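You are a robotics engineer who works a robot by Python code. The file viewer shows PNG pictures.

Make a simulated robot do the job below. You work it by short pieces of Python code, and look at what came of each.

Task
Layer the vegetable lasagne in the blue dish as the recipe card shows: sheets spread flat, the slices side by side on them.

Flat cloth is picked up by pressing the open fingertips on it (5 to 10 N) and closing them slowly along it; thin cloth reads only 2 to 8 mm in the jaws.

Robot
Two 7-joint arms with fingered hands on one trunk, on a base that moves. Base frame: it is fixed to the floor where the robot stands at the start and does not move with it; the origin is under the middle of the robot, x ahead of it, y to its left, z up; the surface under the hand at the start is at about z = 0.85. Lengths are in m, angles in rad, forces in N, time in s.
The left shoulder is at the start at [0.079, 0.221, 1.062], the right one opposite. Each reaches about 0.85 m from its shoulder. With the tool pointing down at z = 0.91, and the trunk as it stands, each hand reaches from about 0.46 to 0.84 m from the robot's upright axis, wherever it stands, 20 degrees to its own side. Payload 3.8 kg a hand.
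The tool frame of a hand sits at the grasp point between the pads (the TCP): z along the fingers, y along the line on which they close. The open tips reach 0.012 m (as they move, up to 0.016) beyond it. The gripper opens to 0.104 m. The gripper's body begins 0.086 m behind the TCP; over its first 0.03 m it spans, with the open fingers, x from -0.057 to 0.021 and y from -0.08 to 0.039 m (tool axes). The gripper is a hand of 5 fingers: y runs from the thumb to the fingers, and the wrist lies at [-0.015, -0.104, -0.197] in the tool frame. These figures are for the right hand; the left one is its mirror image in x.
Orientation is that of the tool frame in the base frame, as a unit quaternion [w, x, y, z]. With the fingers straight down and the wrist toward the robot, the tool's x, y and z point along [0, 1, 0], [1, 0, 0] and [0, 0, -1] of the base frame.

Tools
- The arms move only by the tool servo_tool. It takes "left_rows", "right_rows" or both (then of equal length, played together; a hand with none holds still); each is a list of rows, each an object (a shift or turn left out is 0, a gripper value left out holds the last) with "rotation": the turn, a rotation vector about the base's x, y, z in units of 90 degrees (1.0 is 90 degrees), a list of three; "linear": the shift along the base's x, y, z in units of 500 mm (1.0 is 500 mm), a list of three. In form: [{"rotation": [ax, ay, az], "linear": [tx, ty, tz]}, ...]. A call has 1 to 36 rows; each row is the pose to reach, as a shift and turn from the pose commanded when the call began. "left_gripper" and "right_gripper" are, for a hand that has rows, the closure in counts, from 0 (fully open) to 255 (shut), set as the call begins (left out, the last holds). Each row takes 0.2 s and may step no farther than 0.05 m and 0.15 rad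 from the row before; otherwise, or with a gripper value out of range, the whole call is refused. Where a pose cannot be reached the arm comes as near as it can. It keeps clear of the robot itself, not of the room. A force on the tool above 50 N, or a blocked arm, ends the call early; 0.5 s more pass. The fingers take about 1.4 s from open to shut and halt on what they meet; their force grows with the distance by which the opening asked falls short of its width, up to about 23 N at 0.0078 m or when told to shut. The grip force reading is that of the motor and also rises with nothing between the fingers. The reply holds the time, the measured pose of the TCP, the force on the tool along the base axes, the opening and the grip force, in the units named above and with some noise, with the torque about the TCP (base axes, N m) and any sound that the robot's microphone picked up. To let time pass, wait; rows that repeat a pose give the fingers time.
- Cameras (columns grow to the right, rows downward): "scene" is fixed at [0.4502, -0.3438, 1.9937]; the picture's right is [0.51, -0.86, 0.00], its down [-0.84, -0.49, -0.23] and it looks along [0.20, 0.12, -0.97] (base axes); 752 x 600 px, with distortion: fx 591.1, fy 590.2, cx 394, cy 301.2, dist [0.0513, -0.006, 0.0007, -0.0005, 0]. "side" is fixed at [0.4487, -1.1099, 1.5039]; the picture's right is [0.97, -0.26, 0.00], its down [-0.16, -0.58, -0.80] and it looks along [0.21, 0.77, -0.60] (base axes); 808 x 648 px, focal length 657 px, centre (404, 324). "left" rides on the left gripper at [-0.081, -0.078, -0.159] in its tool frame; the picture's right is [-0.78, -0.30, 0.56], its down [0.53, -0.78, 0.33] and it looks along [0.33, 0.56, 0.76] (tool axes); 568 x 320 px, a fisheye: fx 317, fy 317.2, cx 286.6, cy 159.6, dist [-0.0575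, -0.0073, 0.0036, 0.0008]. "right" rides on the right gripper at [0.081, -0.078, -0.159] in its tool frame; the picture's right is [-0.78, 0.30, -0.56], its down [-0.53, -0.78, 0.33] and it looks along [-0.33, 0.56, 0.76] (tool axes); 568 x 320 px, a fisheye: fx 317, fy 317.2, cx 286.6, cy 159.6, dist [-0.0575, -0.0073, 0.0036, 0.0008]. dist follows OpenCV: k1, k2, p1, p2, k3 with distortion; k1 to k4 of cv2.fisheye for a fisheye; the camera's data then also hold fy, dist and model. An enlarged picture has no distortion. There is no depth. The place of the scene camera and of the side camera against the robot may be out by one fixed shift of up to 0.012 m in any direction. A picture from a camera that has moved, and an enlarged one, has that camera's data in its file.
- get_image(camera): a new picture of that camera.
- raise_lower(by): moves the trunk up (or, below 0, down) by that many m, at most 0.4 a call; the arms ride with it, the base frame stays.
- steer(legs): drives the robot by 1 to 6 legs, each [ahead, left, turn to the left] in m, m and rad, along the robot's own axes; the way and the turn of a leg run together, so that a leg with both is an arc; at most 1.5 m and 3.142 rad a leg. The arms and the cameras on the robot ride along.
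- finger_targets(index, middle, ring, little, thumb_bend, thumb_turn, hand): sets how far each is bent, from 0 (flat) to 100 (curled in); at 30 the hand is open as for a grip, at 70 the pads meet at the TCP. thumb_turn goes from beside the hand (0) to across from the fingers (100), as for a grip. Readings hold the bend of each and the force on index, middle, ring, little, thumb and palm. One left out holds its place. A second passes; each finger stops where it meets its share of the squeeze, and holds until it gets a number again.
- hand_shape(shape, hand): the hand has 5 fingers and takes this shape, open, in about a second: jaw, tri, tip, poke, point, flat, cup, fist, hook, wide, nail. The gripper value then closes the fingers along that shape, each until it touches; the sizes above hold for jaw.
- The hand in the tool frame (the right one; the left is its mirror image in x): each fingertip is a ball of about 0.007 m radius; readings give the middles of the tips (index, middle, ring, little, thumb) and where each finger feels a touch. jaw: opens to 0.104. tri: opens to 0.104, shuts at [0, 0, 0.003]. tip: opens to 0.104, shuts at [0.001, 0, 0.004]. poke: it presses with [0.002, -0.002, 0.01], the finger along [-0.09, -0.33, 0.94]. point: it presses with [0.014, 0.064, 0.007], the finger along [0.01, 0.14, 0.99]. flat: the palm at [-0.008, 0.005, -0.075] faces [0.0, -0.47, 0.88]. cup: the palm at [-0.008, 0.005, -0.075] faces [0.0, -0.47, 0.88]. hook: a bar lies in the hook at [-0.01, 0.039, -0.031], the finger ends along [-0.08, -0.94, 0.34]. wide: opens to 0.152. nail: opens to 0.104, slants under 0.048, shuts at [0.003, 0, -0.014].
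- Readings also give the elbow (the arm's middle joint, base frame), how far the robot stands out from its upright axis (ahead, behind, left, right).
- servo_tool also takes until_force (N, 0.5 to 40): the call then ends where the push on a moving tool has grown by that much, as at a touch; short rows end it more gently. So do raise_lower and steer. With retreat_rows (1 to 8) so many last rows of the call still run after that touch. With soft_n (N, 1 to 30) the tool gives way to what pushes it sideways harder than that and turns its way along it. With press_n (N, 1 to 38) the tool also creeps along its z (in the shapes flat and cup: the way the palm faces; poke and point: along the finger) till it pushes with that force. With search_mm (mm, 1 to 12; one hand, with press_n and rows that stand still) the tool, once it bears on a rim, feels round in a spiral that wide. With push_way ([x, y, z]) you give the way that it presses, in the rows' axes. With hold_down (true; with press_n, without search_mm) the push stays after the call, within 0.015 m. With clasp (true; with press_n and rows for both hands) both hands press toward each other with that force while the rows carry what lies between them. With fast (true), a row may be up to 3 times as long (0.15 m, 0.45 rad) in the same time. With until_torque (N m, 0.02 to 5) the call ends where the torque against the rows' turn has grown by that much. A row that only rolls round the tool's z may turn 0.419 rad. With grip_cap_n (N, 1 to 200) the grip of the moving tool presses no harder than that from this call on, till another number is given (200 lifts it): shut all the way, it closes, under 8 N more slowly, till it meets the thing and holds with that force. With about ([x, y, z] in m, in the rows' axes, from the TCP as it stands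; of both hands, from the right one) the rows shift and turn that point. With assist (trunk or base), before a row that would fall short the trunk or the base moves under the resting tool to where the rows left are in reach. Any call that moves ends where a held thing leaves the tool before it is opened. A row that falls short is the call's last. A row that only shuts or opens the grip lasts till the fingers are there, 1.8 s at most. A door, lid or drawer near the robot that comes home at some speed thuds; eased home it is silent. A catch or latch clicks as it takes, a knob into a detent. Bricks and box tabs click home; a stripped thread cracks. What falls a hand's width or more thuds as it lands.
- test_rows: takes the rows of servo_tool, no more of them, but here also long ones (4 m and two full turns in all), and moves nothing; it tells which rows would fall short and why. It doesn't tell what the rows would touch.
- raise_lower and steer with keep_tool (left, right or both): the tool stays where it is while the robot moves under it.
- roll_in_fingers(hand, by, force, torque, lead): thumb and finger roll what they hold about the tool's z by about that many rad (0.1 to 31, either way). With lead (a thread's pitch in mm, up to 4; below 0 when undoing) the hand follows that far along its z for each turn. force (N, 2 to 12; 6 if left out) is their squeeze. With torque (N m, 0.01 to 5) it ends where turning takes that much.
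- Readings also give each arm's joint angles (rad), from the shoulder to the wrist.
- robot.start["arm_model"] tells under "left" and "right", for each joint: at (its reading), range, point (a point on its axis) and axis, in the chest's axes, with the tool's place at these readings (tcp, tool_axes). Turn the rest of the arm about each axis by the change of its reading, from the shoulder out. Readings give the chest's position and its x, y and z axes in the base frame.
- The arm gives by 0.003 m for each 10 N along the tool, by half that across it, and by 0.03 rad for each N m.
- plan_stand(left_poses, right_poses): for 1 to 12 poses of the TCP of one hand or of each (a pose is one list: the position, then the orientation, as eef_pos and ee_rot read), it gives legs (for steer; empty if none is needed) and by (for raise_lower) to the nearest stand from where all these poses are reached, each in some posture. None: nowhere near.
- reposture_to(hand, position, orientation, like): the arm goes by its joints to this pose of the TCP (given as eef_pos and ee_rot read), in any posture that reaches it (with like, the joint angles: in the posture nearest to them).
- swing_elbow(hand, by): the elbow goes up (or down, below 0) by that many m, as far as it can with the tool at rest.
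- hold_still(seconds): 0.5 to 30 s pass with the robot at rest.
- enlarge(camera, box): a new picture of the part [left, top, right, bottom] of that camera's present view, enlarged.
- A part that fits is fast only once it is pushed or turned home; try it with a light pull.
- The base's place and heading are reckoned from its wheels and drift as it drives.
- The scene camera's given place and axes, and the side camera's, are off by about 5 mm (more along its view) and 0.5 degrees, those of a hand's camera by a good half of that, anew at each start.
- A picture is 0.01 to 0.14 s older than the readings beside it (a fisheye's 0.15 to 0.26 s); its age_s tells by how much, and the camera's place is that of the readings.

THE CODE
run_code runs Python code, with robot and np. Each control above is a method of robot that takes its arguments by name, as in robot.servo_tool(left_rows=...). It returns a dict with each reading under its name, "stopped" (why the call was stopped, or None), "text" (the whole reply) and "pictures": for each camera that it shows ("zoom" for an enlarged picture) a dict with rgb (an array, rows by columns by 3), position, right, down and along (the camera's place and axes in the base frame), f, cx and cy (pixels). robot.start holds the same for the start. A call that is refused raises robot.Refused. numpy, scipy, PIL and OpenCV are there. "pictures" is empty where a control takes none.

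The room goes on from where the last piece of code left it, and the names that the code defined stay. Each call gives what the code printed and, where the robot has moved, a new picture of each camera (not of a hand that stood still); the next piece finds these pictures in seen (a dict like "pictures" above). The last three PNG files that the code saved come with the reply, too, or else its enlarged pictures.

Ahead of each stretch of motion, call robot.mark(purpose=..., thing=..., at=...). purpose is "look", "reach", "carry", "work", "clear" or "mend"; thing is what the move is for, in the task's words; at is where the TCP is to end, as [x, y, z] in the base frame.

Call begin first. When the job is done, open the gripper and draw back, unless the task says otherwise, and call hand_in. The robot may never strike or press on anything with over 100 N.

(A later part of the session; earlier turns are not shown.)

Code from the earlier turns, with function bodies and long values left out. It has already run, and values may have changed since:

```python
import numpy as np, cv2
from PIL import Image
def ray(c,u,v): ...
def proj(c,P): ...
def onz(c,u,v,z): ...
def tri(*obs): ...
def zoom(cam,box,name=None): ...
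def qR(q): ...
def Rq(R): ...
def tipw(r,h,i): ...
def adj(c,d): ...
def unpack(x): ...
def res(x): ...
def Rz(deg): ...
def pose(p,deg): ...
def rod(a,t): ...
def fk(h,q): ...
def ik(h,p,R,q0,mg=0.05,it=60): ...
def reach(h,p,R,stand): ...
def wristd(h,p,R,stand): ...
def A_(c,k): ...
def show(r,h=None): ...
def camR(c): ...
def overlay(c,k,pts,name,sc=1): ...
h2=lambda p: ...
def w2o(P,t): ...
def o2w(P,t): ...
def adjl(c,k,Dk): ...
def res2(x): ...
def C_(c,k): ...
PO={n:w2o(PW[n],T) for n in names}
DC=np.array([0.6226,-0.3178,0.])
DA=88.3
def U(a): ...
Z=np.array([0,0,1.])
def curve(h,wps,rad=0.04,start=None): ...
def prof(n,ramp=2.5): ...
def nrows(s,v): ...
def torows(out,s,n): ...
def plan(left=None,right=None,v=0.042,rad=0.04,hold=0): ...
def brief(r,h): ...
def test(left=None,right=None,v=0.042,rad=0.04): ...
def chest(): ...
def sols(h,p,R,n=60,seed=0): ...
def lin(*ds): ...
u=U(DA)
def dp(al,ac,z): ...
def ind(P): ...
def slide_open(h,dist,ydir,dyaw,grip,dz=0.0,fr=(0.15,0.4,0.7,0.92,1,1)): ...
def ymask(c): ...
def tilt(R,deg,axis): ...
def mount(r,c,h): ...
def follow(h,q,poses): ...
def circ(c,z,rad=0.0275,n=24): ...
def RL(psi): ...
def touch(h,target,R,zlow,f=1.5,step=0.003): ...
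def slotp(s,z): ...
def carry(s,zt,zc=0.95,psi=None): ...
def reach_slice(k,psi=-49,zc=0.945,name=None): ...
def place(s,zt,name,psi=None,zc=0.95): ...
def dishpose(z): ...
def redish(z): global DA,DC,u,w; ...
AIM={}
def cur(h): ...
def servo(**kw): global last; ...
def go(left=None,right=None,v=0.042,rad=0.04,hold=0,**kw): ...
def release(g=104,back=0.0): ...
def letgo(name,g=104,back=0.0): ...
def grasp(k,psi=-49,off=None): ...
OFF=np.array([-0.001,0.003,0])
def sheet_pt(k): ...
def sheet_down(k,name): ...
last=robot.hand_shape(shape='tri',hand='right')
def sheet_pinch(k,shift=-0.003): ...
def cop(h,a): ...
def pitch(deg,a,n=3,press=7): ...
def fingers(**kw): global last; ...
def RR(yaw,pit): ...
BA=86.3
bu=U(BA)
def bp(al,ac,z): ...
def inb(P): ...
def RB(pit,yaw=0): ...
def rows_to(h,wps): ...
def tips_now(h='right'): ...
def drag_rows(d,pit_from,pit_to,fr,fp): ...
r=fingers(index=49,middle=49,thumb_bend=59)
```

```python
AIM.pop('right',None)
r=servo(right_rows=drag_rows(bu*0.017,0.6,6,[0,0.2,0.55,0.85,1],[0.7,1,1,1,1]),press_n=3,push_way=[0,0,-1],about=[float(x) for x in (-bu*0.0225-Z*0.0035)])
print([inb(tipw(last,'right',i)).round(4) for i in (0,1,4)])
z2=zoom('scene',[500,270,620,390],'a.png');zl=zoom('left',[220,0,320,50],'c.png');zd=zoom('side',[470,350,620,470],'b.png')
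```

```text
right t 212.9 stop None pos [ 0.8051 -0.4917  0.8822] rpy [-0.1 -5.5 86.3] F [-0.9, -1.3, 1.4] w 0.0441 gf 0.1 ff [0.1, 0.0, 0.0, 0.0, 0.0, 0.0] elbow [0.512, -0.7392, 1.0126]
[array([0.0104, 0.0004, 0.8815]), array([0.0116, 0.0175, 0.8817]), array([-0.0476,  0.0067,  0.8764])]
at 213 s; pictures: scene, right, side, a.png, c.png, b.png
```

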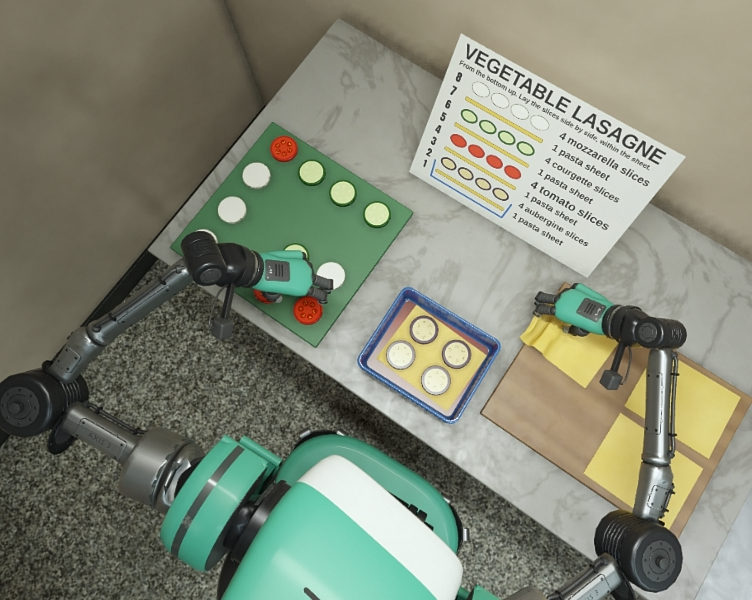

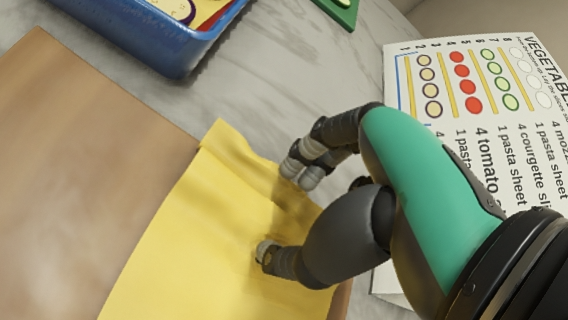

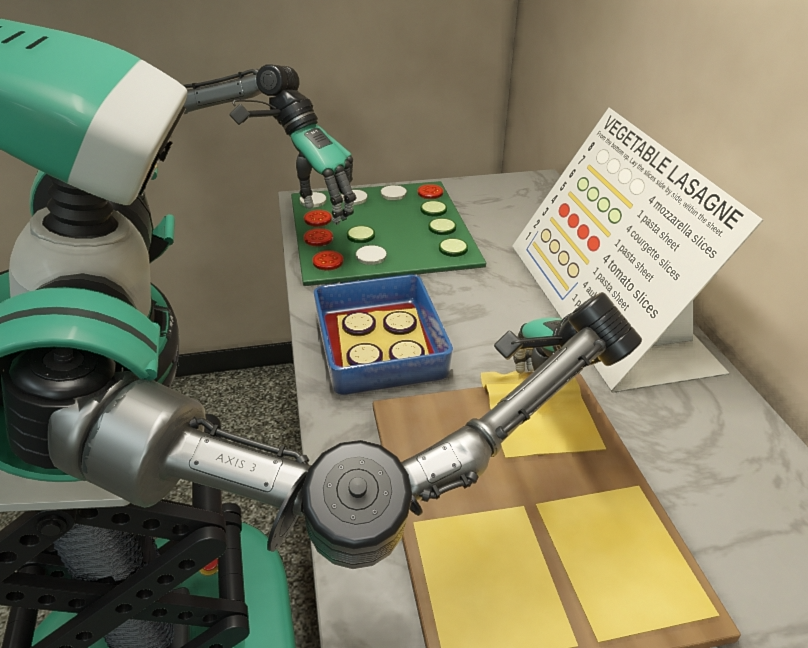

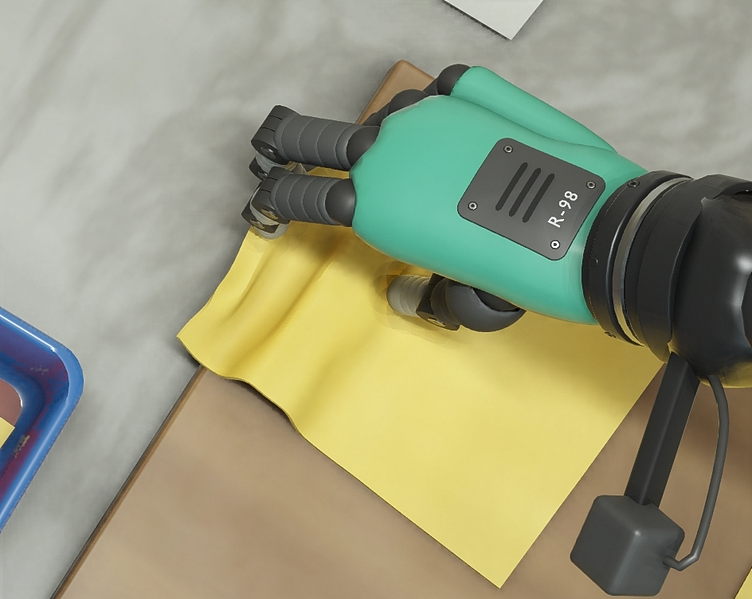

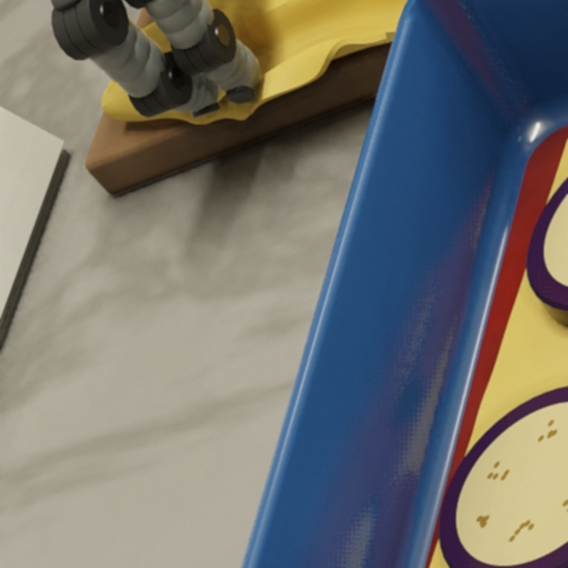

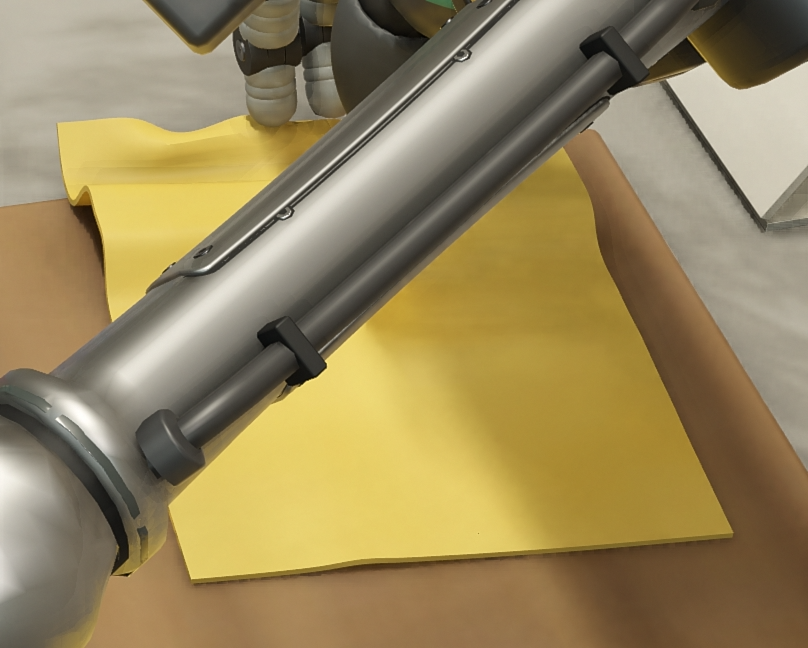

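```python
zr=zoom('right',[190,100,340,240],'a.png');zl2=zoom('left',[235,0,295,30],'b.png')
cs,cd,cl=C_(z2,'scene'),C_(zd,'side'),C_(zl,'left')
for n,o in dict(sn=[(cs,178,337),(cd,57,123)],b1=[(cs,212,298),(cd,135,119),(cl,335,52)],b2=[(cs,250,228),(cd,250,116),(cl,245,118)],nb=[(cs,500,587),(cd,192,580)]).items():
    P,e=tri(*o);print(n,inb(P).round(4),e)
print('fb',inb(onz(cd,732,535,0.869)))
print('far corner',[inb(onz(cl,103,102,z)).round(4) for z in (0.869,0.875)])
print('mid edge',[inb(onz(cl,195,124,z)).round(4) for z in (0.869,0.875)])
print('board top corner',inb(onz(cl,86,164,0.8667)),'bottom',[inb(onz(cl,113,195,z)) for z in (0.85,0.852,0.854)])
```

```text
sn [ 0.0156 -0.0571  0.8797] [0.0002, 0.0002]
b1 [ 0.0131 -0.0367  0.8788] [0.0004, 0.0011, 0.0009]
b2 [ 0.0166 -0.0014  0.8724] [0.0029, 0.0007, 0.0033]
nb [-0.135  -0.0674  0.8693] [0.0, 0.0]
fb [-0.1455  0.0628  0.869 ]
far corner [array([-0.0244,  0.0885,  0.869 ]), array([-0.0146,  0.0783,  0.875 ])]
mid edge [array([0.0061, 0.0313, 0.869 ]), array([0.0152, 0.0224, 0.875 ])]
board top corner [0.0007 0.0887 0.8667] bottom [array([-0.0024,  0.0928,  0.85  ]), array([0.0004, 0.0896, 0.852 ]), array([0.0033, 0.0864, 0.854 ])]
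at 213 s; pictures: a.png, b.png
```

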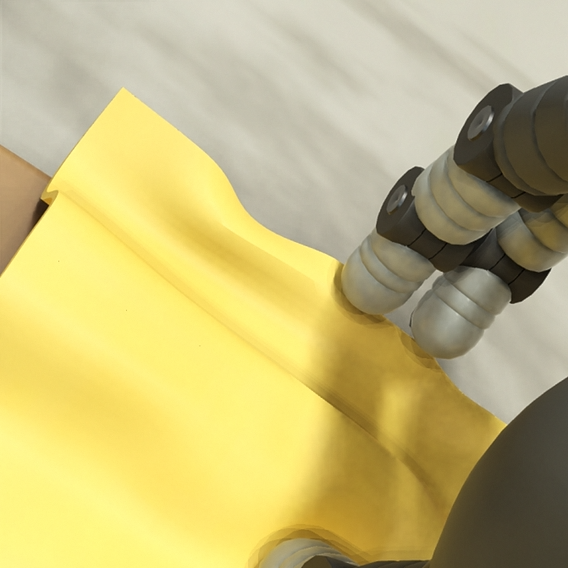

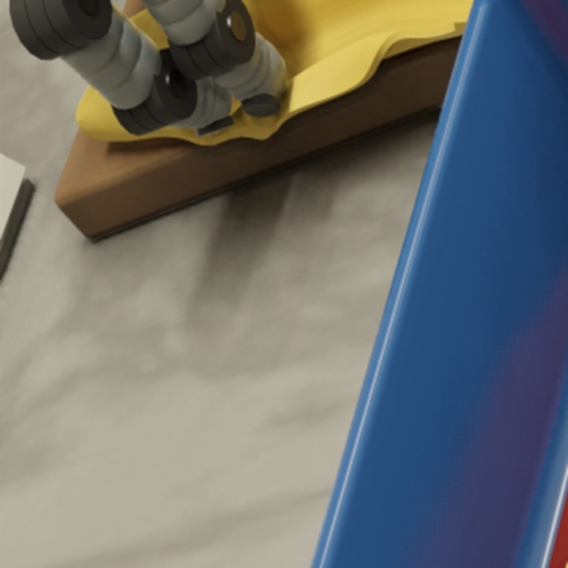

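```python
def RB(pit,yaw=0): return tilt(Rz(BA+yaw),pit,U(BA+yaw-90))
AIM.pop('right',None)
robot.mark(purpose='reach',thing='second pasta sheet',at=[float(x) for x in bp(0.007,0.009,0.8795)])
wp=[(bp(-0.012,0.008,0.897),RB(0,-1)),(bp(0.016,0.009,0.898),RB(-25,-3)),(bp(0.021,0.009,0.882),RB(-45,-4)),(bp(0.007,0.009,0.8798),RB(-45,-4))]
test(right=wp,v=0.01,rad=0.008)
r=go(right=wp,v=0.01,rad=0.008,right_gripper=188)
print(r['right_fingertips'],[inb(tipw(last,'right',i)).round(4) for i in (0,1,4)],r['right_joint angles'])
zl=zoom('left',[220,0,320,50],'c.png');zd=zoom('side',[470,330,620,450],'b.png');zr=zoom('right',[170,110,370,290],'a.png')
```

```text
every row is in reach
right fingertips at the last pose, as now bent (base frame): [[0.807, -0.439, 0.851], [0.824, -0.441, 0.851], [0.84, -0.431, 0.922], [0.851, -0.428, 0.928], [0.807, -0.48, 0.893]]
right t 220.0 stop None pos [ 0.8093 -0.4608  0.8779] rpy [-0.1 44.5 82.1] F [1.0, -1.0, 1.7] w 0.0262 gf 0.1 ff [0.1, 0.5, 0.0, 0.1, 0.0, 0.0] elbow [0.5545, -0.5742, 1.0738]
[[0.0089, 0.0211, 0.0039], [-0.0091, 0.0211, 0.0044], [-0.0251, -0.0071, -0.055], [-0.036, -0.0078, -0.0621], [-0.0004, -0.0218, 0.0033]] [array([0.0205, 0.0009, 0.8603]), array([0.0188, 0.0188, 0.86  ]), array([-0.0103,  0.0079,  0.8908])] [1.822, 0.038, -1.501, 0.695, 1.431, -1.717, -0.794]
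at 220 s; pictures: scene, right, side, c.png, b.png, a.png
```

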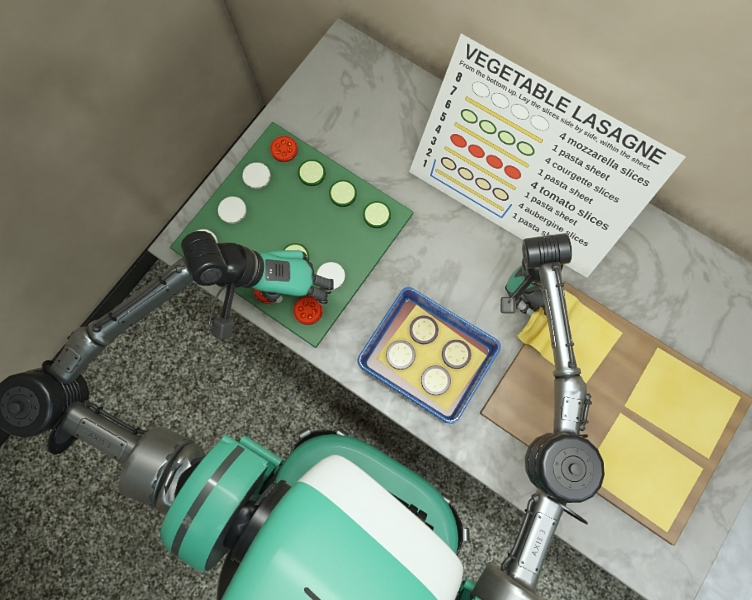

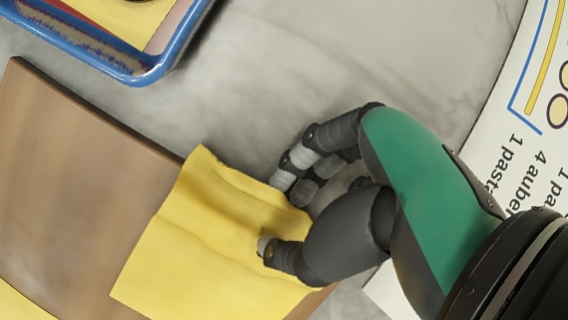

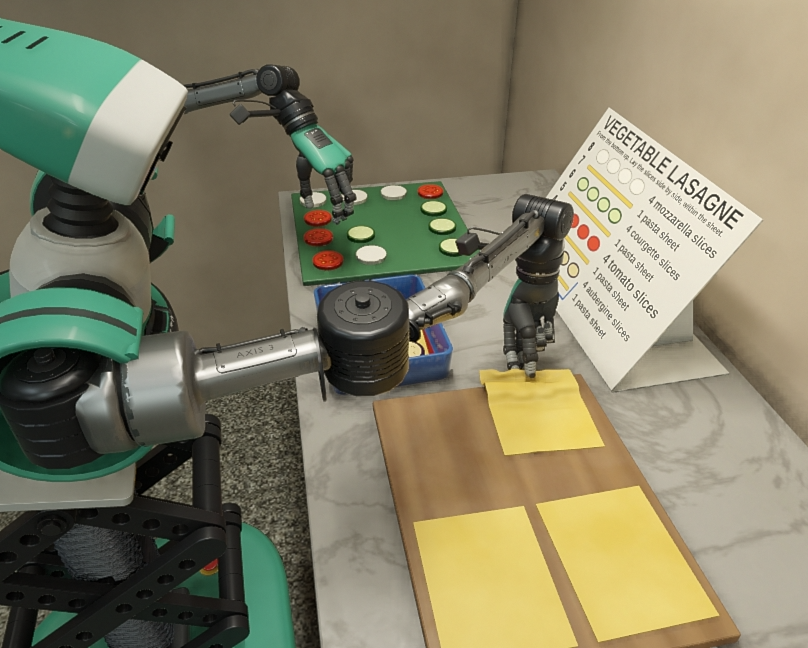

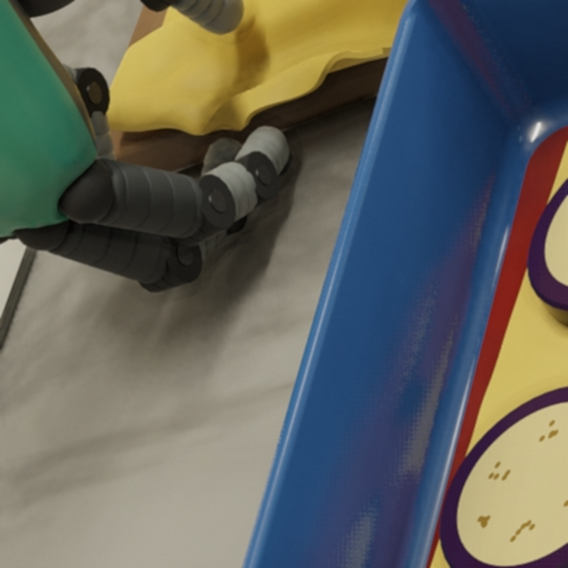

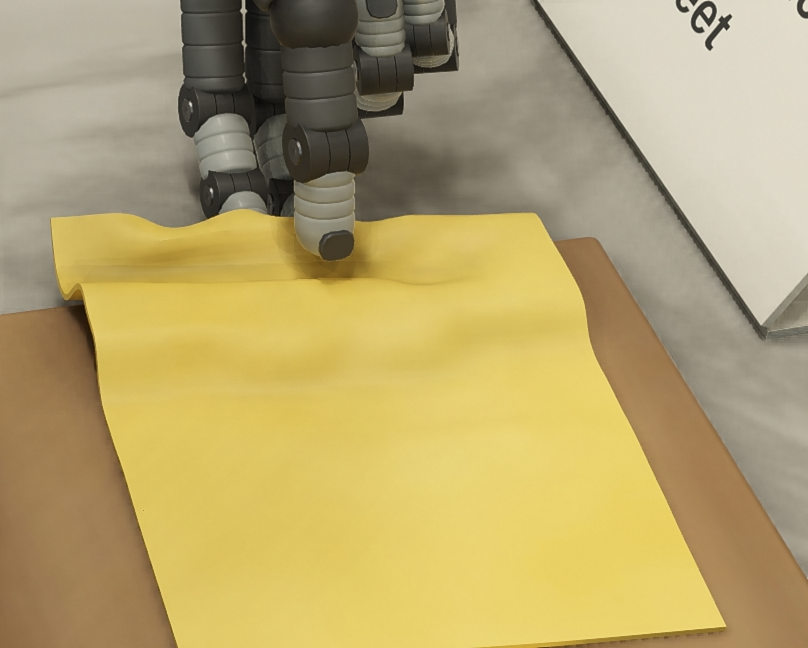

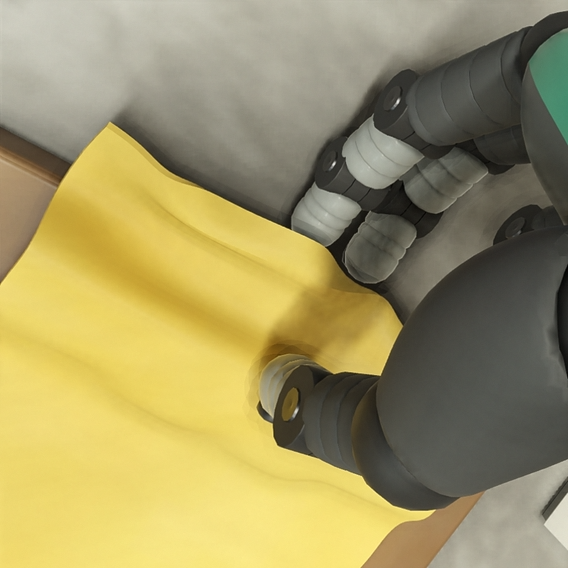

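```python
r=servo(right_rows=lin(-bu*0.001+Z*0.0005,-bu*0.002+Z*0.001,-bu*0.002+Z*0.002,-bu*0.002+Z*0.003,-bu*0.002+Z*0.004,-bu*0.002+Z*0.005),right_gripper=255,grip_cap_n=20)
print(r['right_fingertips'],[inb(tipw(last,'right',i)).round(4) for i in (0,1,4)])
```

```text
right t 221.6 stop None pos [ 0.8097 -0.463   0.8818] rpy [ 0.  44.5 82.2] F [0.0, 0.0, 0.8] w 0.0 gf 20.1 ff [0.1, 0.0, 0.1, 0.0, 0.1, 0.0] elbow [0.5545, -0.5755, 1.0766]
[[0.0099, 0.0023, 0.0037], [-0.0117, 0.0041, 0.0044], [-0.0253, -0.0068, -0.056], [-0.037, -0.0075, -0.0633], [-0.0011, -0.0071, 0.0056]] [array([ 0.0051, -0.0006,  0.8776]), array([0.0044, 0.021 , 0.8758]), array([-0.0037,  0.0098,  0.8828])]
at 222 s; pictures: scene, right, side
```

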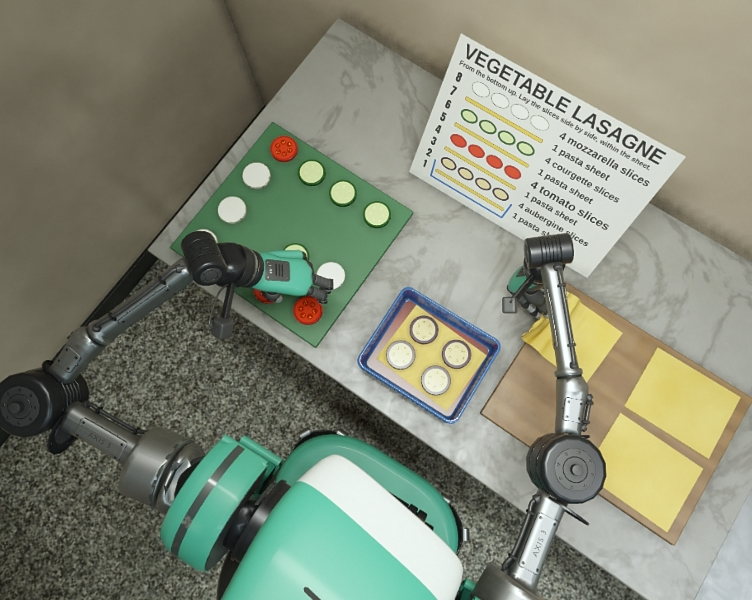

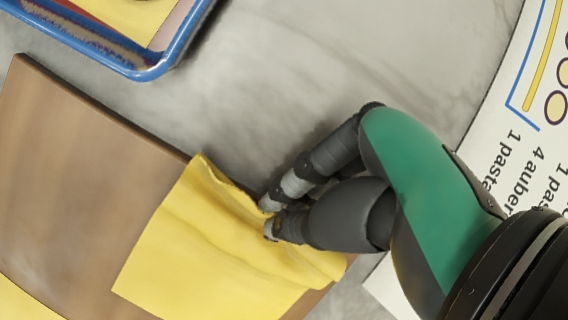

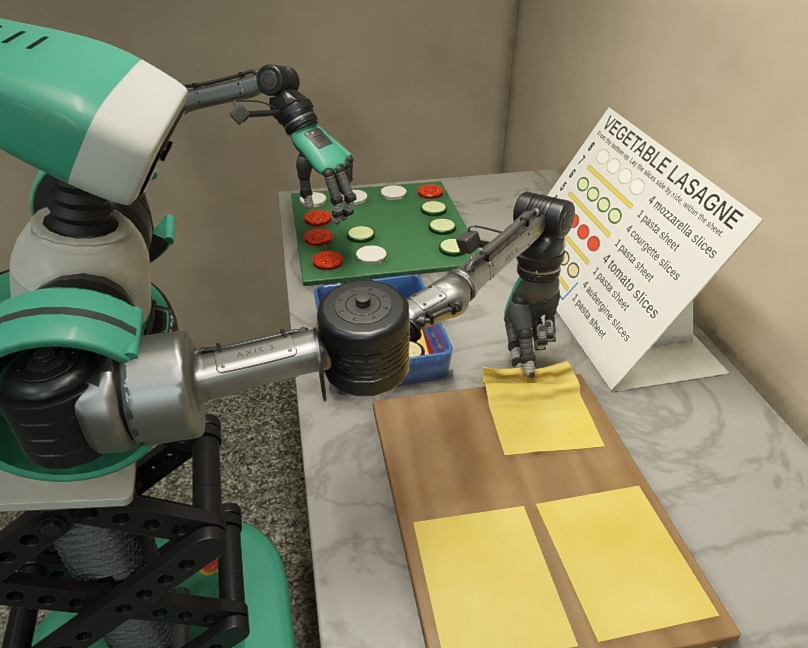

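```python
print([inb(x).round(4) for x in tips_now()[[0,1,4]]])
zl=zoom('left',[220,0,320,50],'c.png');zd=zoom('side',[470,330,620,450],'b.png');zr=zoom('right',[170,110,370,290],'a.png')
```

```text
[array([ 0.0048, -0.0003,  0.879 ]), array([0.003 , 0.0188, 0.878 ]), array([0.0003, 0.008 , 0.883 ])]
at 222 s; pictures: scene, side, c.png, b.png, a.png
```

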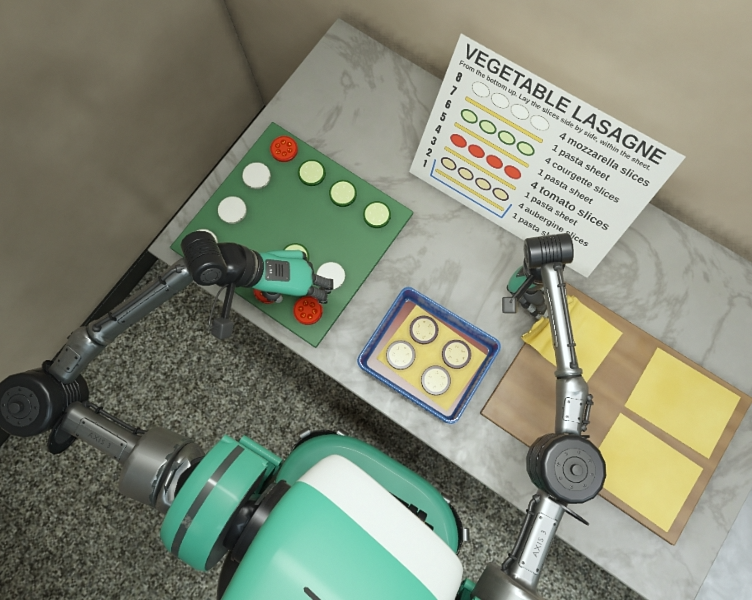

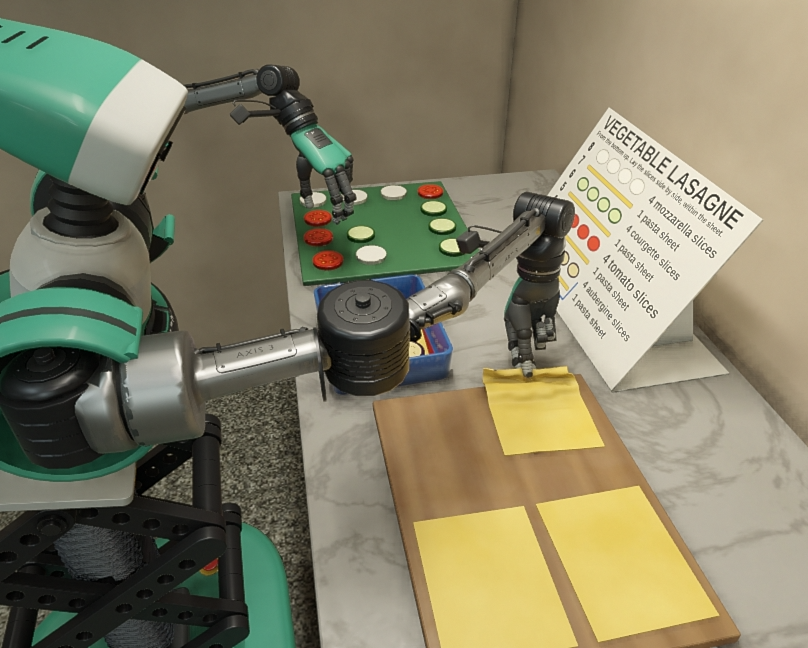

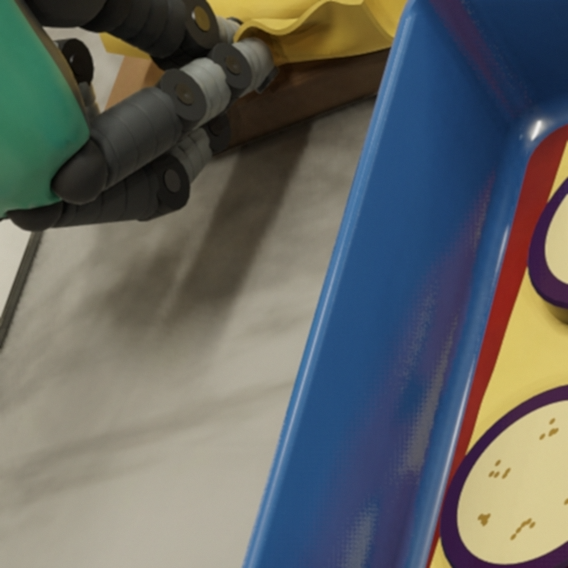

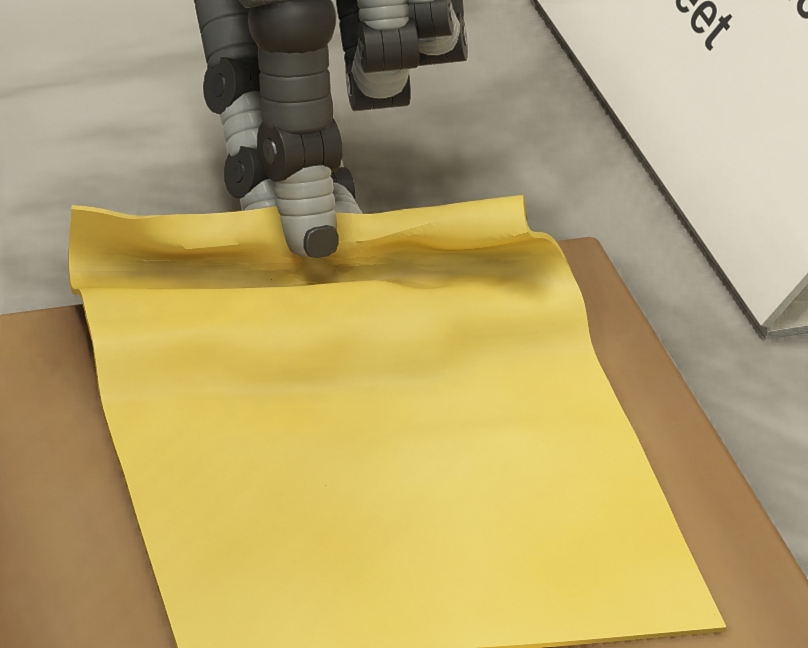

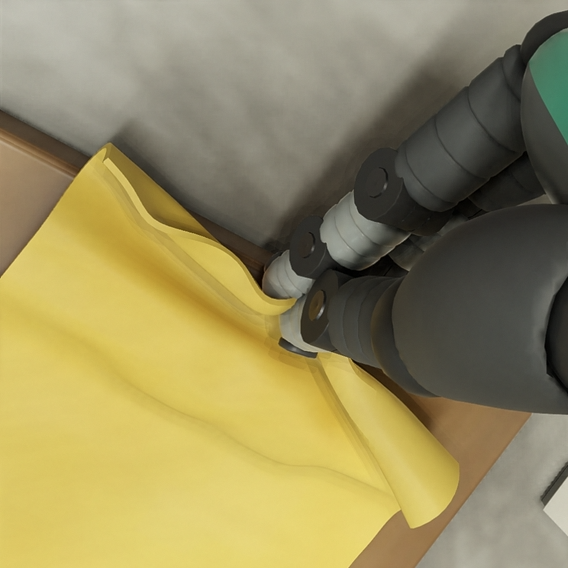

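```python
AIM.pop('right',None)
robot.mark(purpose='carry',thing='second pasta sheet',at=[float(x) for x in dp(0.066,0.003,0.895)])
r=go(right=[(bp(0.003,0.009,0.905),RB(-38,-4)),(bp(-0.02,0.009,0.96),RB(-20,-4))],v=0.022,rad=0.02)
zd=zoom('side',[450,260,640,470],'b.png')
```

```text
right t 224.6 stop None pos [ 0.8084 -0.4888  0.9591] rpy [ 0.3 20.3 82.6] F [-0.8, 0.5, -0.1] w 0.0 gf 20.8 ff [0.0, 0.1, 0.1, 0.0, 0.0, 0.1] elbow [0.541, -0.6713, 1.0911]
at 225 s; pictures: scene, right, side, b.png
```

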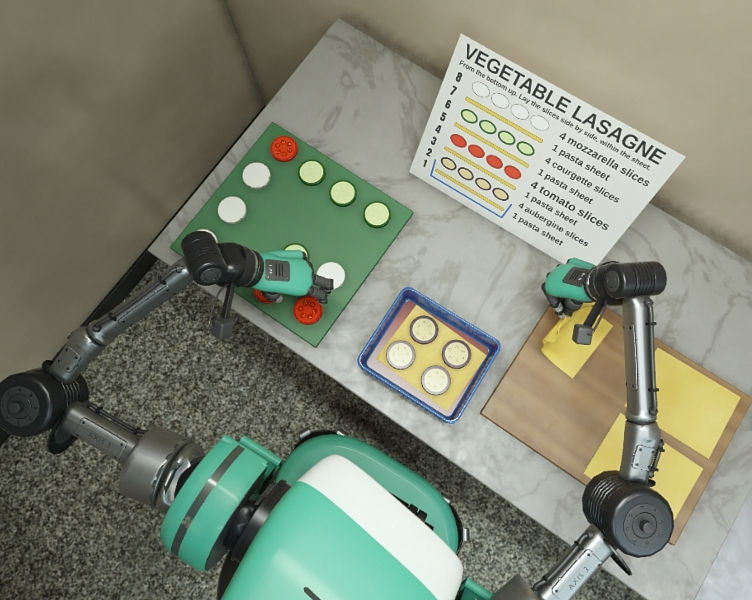

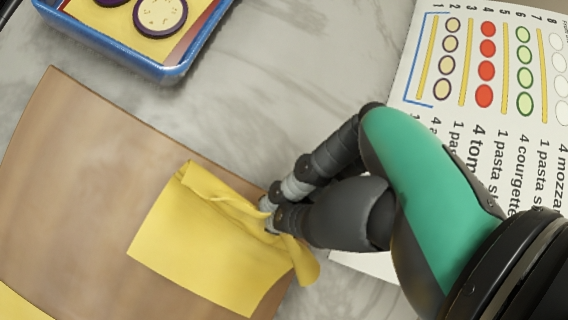

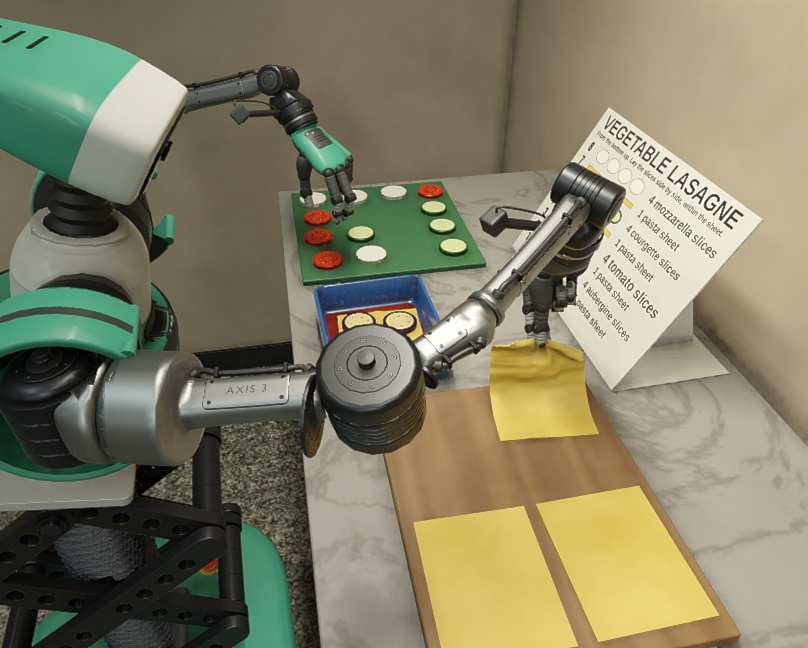

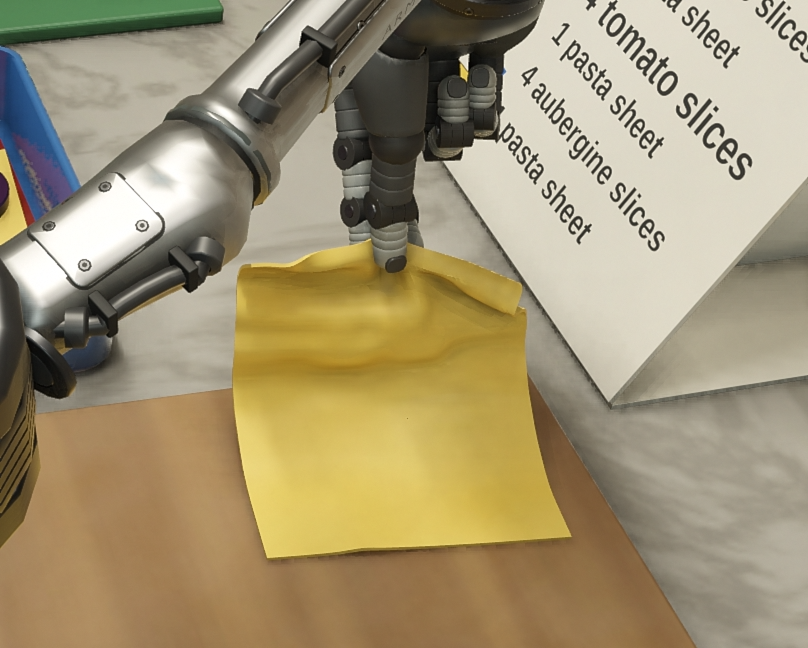

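```python
def RD(pit,yaw=0): return tilt(Rz(DA+yaw),pit,U(DA+yaw-90))
wp=[(bp(-0.04,0.005,1.03),RB(-22,-4)),(dp(-0.16,0.11,1.058),RD(-24,-4)),(dp(-0.145,0.02,1.058),RD(-25,-2.5)),(dp(-0.135,0.002,1.04),RD(-25,-2.5))]
test(right=wp,v=0.032,rad=0.04)
r=go(right=wp,v=0.032,rad=0.04)
```

```text
every row is in reach
right fingertips at the last pose, as now bent (base frame): [[0.616, -0.452, 1.037], [0.634, -0.454, 1.036], [0.652, -0.432, 1.102], [0.664, -0.43, 1.107], [0.624, -0.458, 1.039]]
right t 227.3 stop None pos [ 0.6237 -0.4526  1.0422] rpy [ 0.1 25.3 86.1] F [-0.9, -0.3, -1.3] w 0.0 gf 19.9 ff [0.1, 0.0, 0.0, 0.1, 0.0, 0.0] elbow [0.5111, -0.737, 1.1341]
at 227 s; pictures: scene, right, side
```

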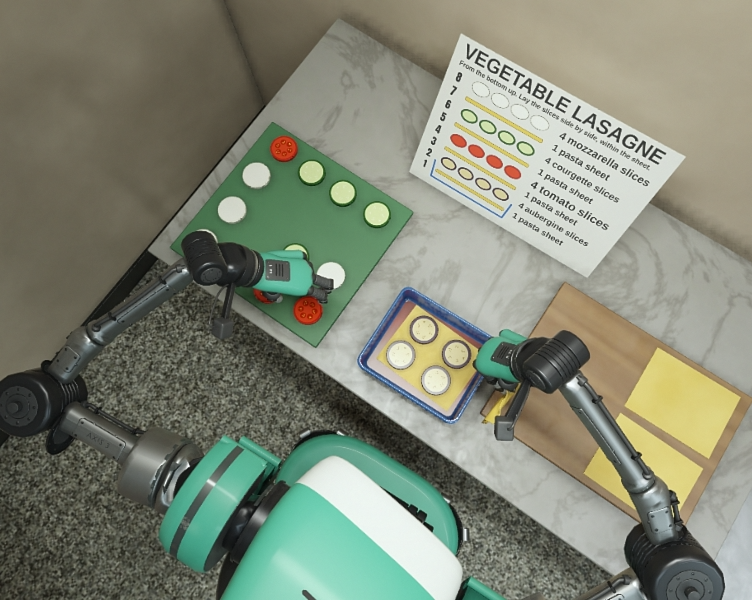

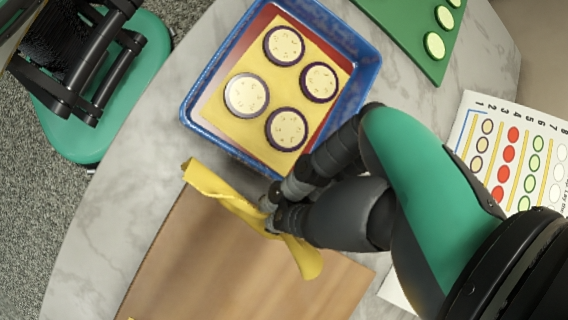

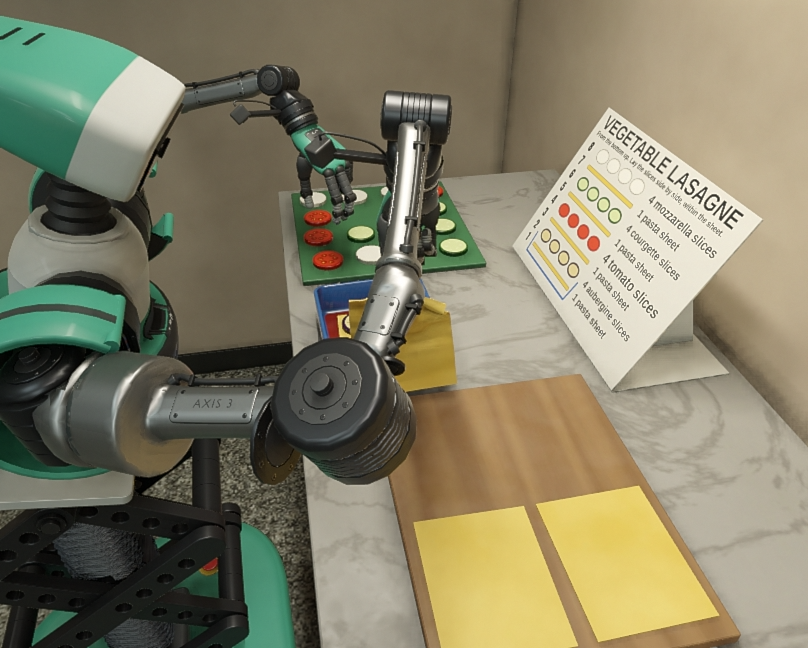

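```python
zd=zoom('side',[290,250,500,460],'b.png');zl=zoom('left',[250,0,440,125],'a.png');zr=zoom('right',[110,100,390,320],'c.png');z2=zoom('scene',[440,320,560,440])
print(last['right_joint angles'])
```

```text
[2.012, 0.613, -1.257, 1.754, 1.895, -1.761, -0.269]
at 232 s; pictures: b.png, a.png, c.png
```

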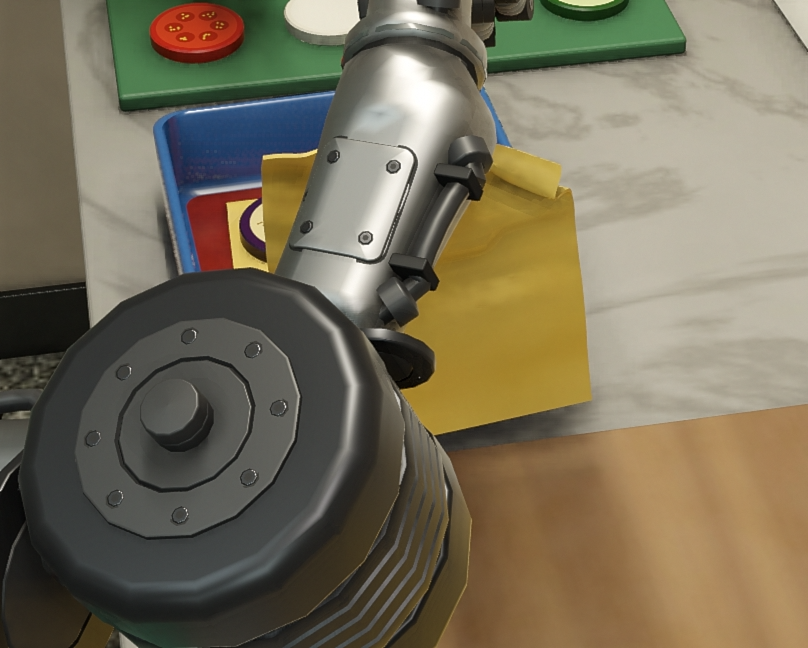

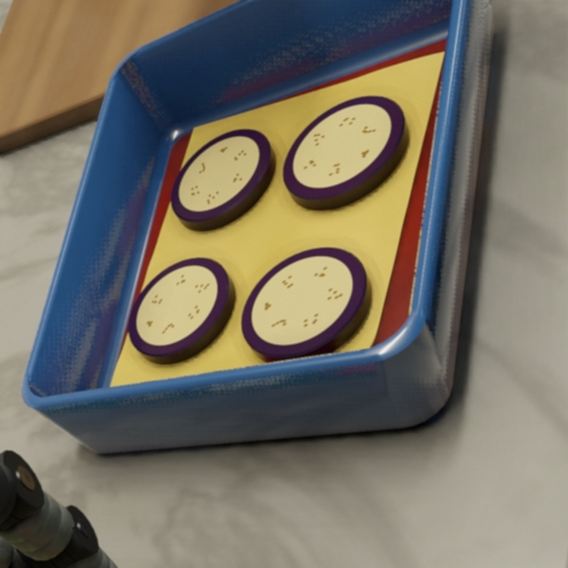

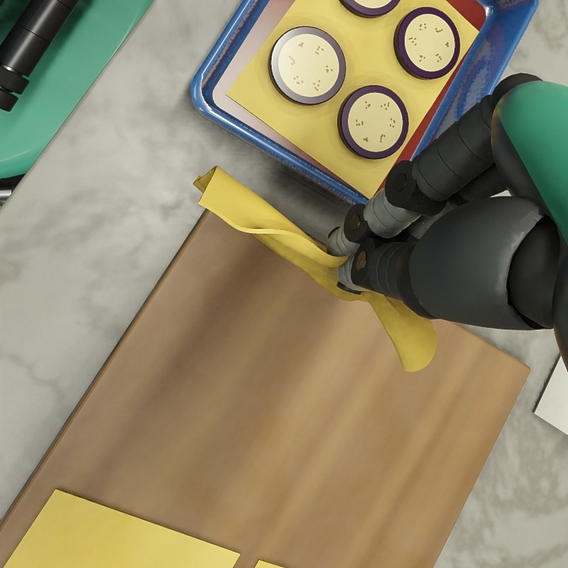

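```python
cd=C_(zd,'side');cr=C_(zr,'right')
def on_along(c,uv,al):
    o,d=ray(c,*uv);t=(al-(o-DC)@u)/(d@u);return ind(o+d*t).round(4)
for al in (-0.135,-0.145,-0.155): print(on_along(cd,(591,401),al),on_along(cd,(436,434),al),on_along(cd,(571,190),al),on_along(cd,(263,156),al))
Image.fromarray(z2['rgb']).save('a.png')
wp=[(dp(-0.13,0.002,1.025),RD(-25,-2.5)),(dp(-0.08,0.002,0.99),RD(-28,-2.5)),(dp(-0.02,0.002,0.957),RD(-33,-2.5)),(dp(0.03,0.002,0.93),RD(-38,-2.5)),(dp(0.055,0.002,0.916),RD(-38,-2.5)),(dp(0.066,0.002,0.909),RD(-38,-2.5))]
test(right=wp,v=0.02,rad=0.02)
```

```text
[-0.135   0.081   0.8807] [-0.135   0.0083  0.8756] [-0.135   0.0661  1.002 ] [-0.135  -0.0628  1.0398]
[-0.145   0.0775  0.8901] [-0.145   0.0058  0.885 ] [-0.145   0.0628  1.0096] [-0.145  -0.0642  1.0467]
[-0.155   0.074   0.8995] [-0.155   0.0034  0.8945] [-0.155   0.0595  1.0172] [-0.155  -0.0655  1.0537]
every row is in reach
right fingertips at the last pose, as now bent (base frame): [[0.62, -0.252, 0.906], [0.639, -0.254, 0.905], [0.658, -0.218, 0.964], [0.67, -0.215, 0.968], [0.629, -0.258, 0.91]]
at 233 s; pictures: scene, side, a.png
```

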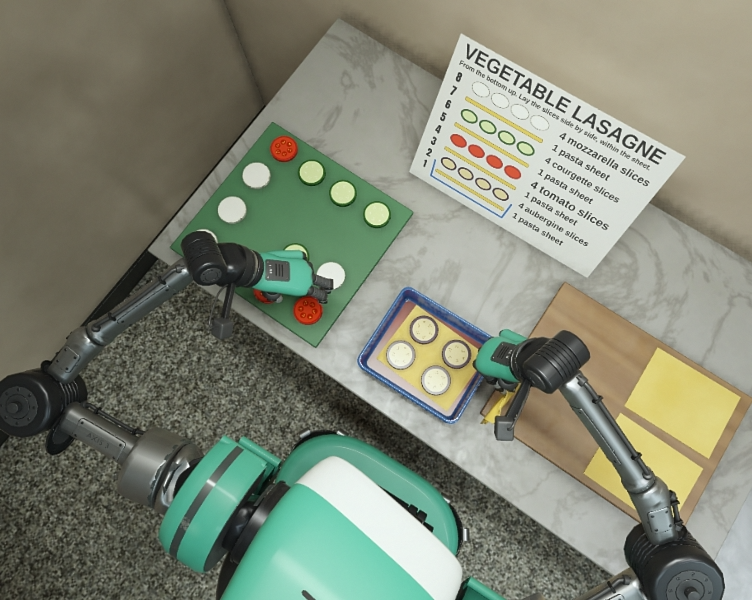

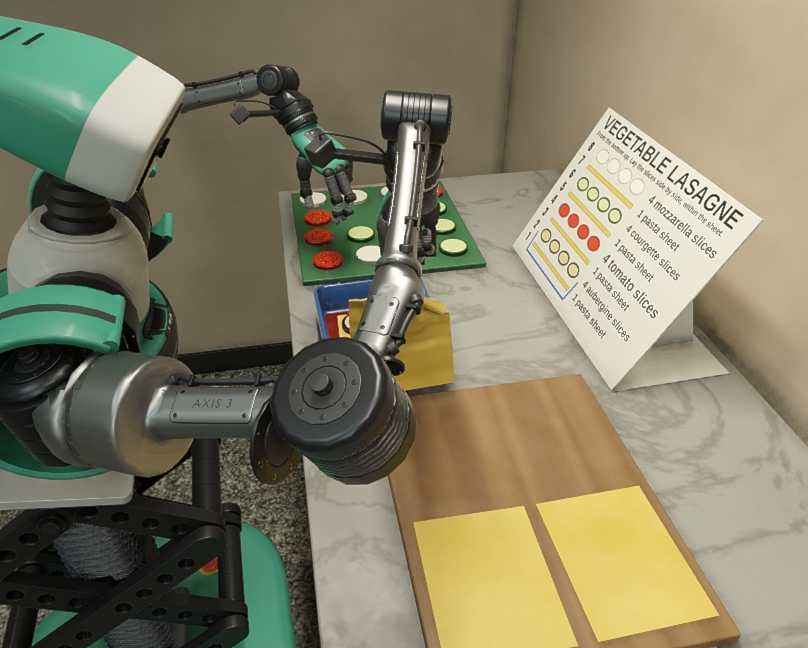

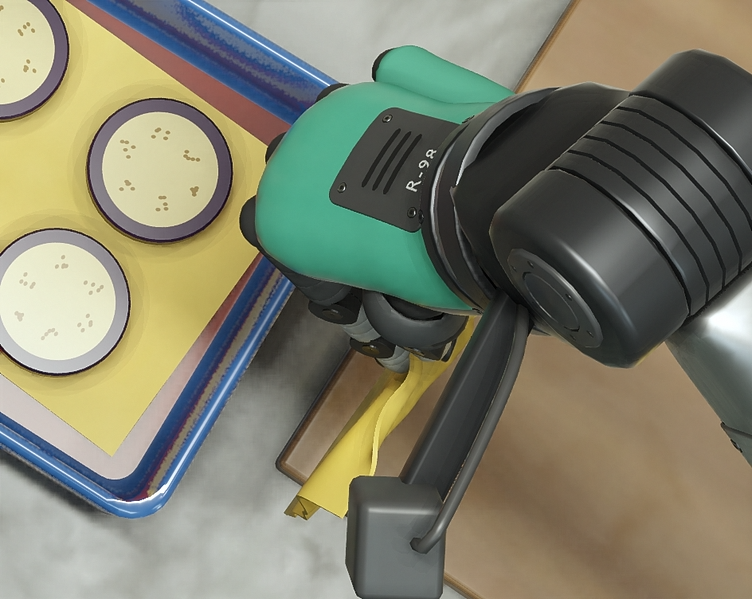

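```python
wp=[(dp(-0.13,0.001,1.026),RD(-25,-2.5)),(dp(-0.08,0.001,0.99),RD(-28,-2.5)),(dp(-0.02,0.001,0.957),RD(-33,-2.5)),(dp(0.03,0.001,0.93),RD(-36,-2.5)),(dp(0.055,0.001,0.915),RD(-36,-2.5))]
t=PO['T3']+OFF
r=go(left=[(np.r_[t[0],t[1]-0.005,0.97],RL(-55))],right=wp,v=0.018,rad=0.02)
```

```text
left t 236.2 stop None pos [0.5804 0.0153 0.97  ] rpy [ -0.3  -0.9 -55.3] F [0.4, -0.3, 0.0] w 0.0608 gf 0.1 ff [0.1, 0.1, 0.0, 0.1, 0.0, 0.0] elbow [0.2172, 0.1394, 1.0769]
right t 236.2 stop None pos [ 0.6295 -0.264   0.9182] rpy [ 0.4 36.  86.3] F [-0.5, -1.1, -0.6] w 0.0 gf 20.0 ff [0.1, 0.0, 0.1, 0.0, 0.0, 0.0] elbow [0.5456, -0.546, 1.1065]
at 236 s; pictures: scene, right, left, side
```

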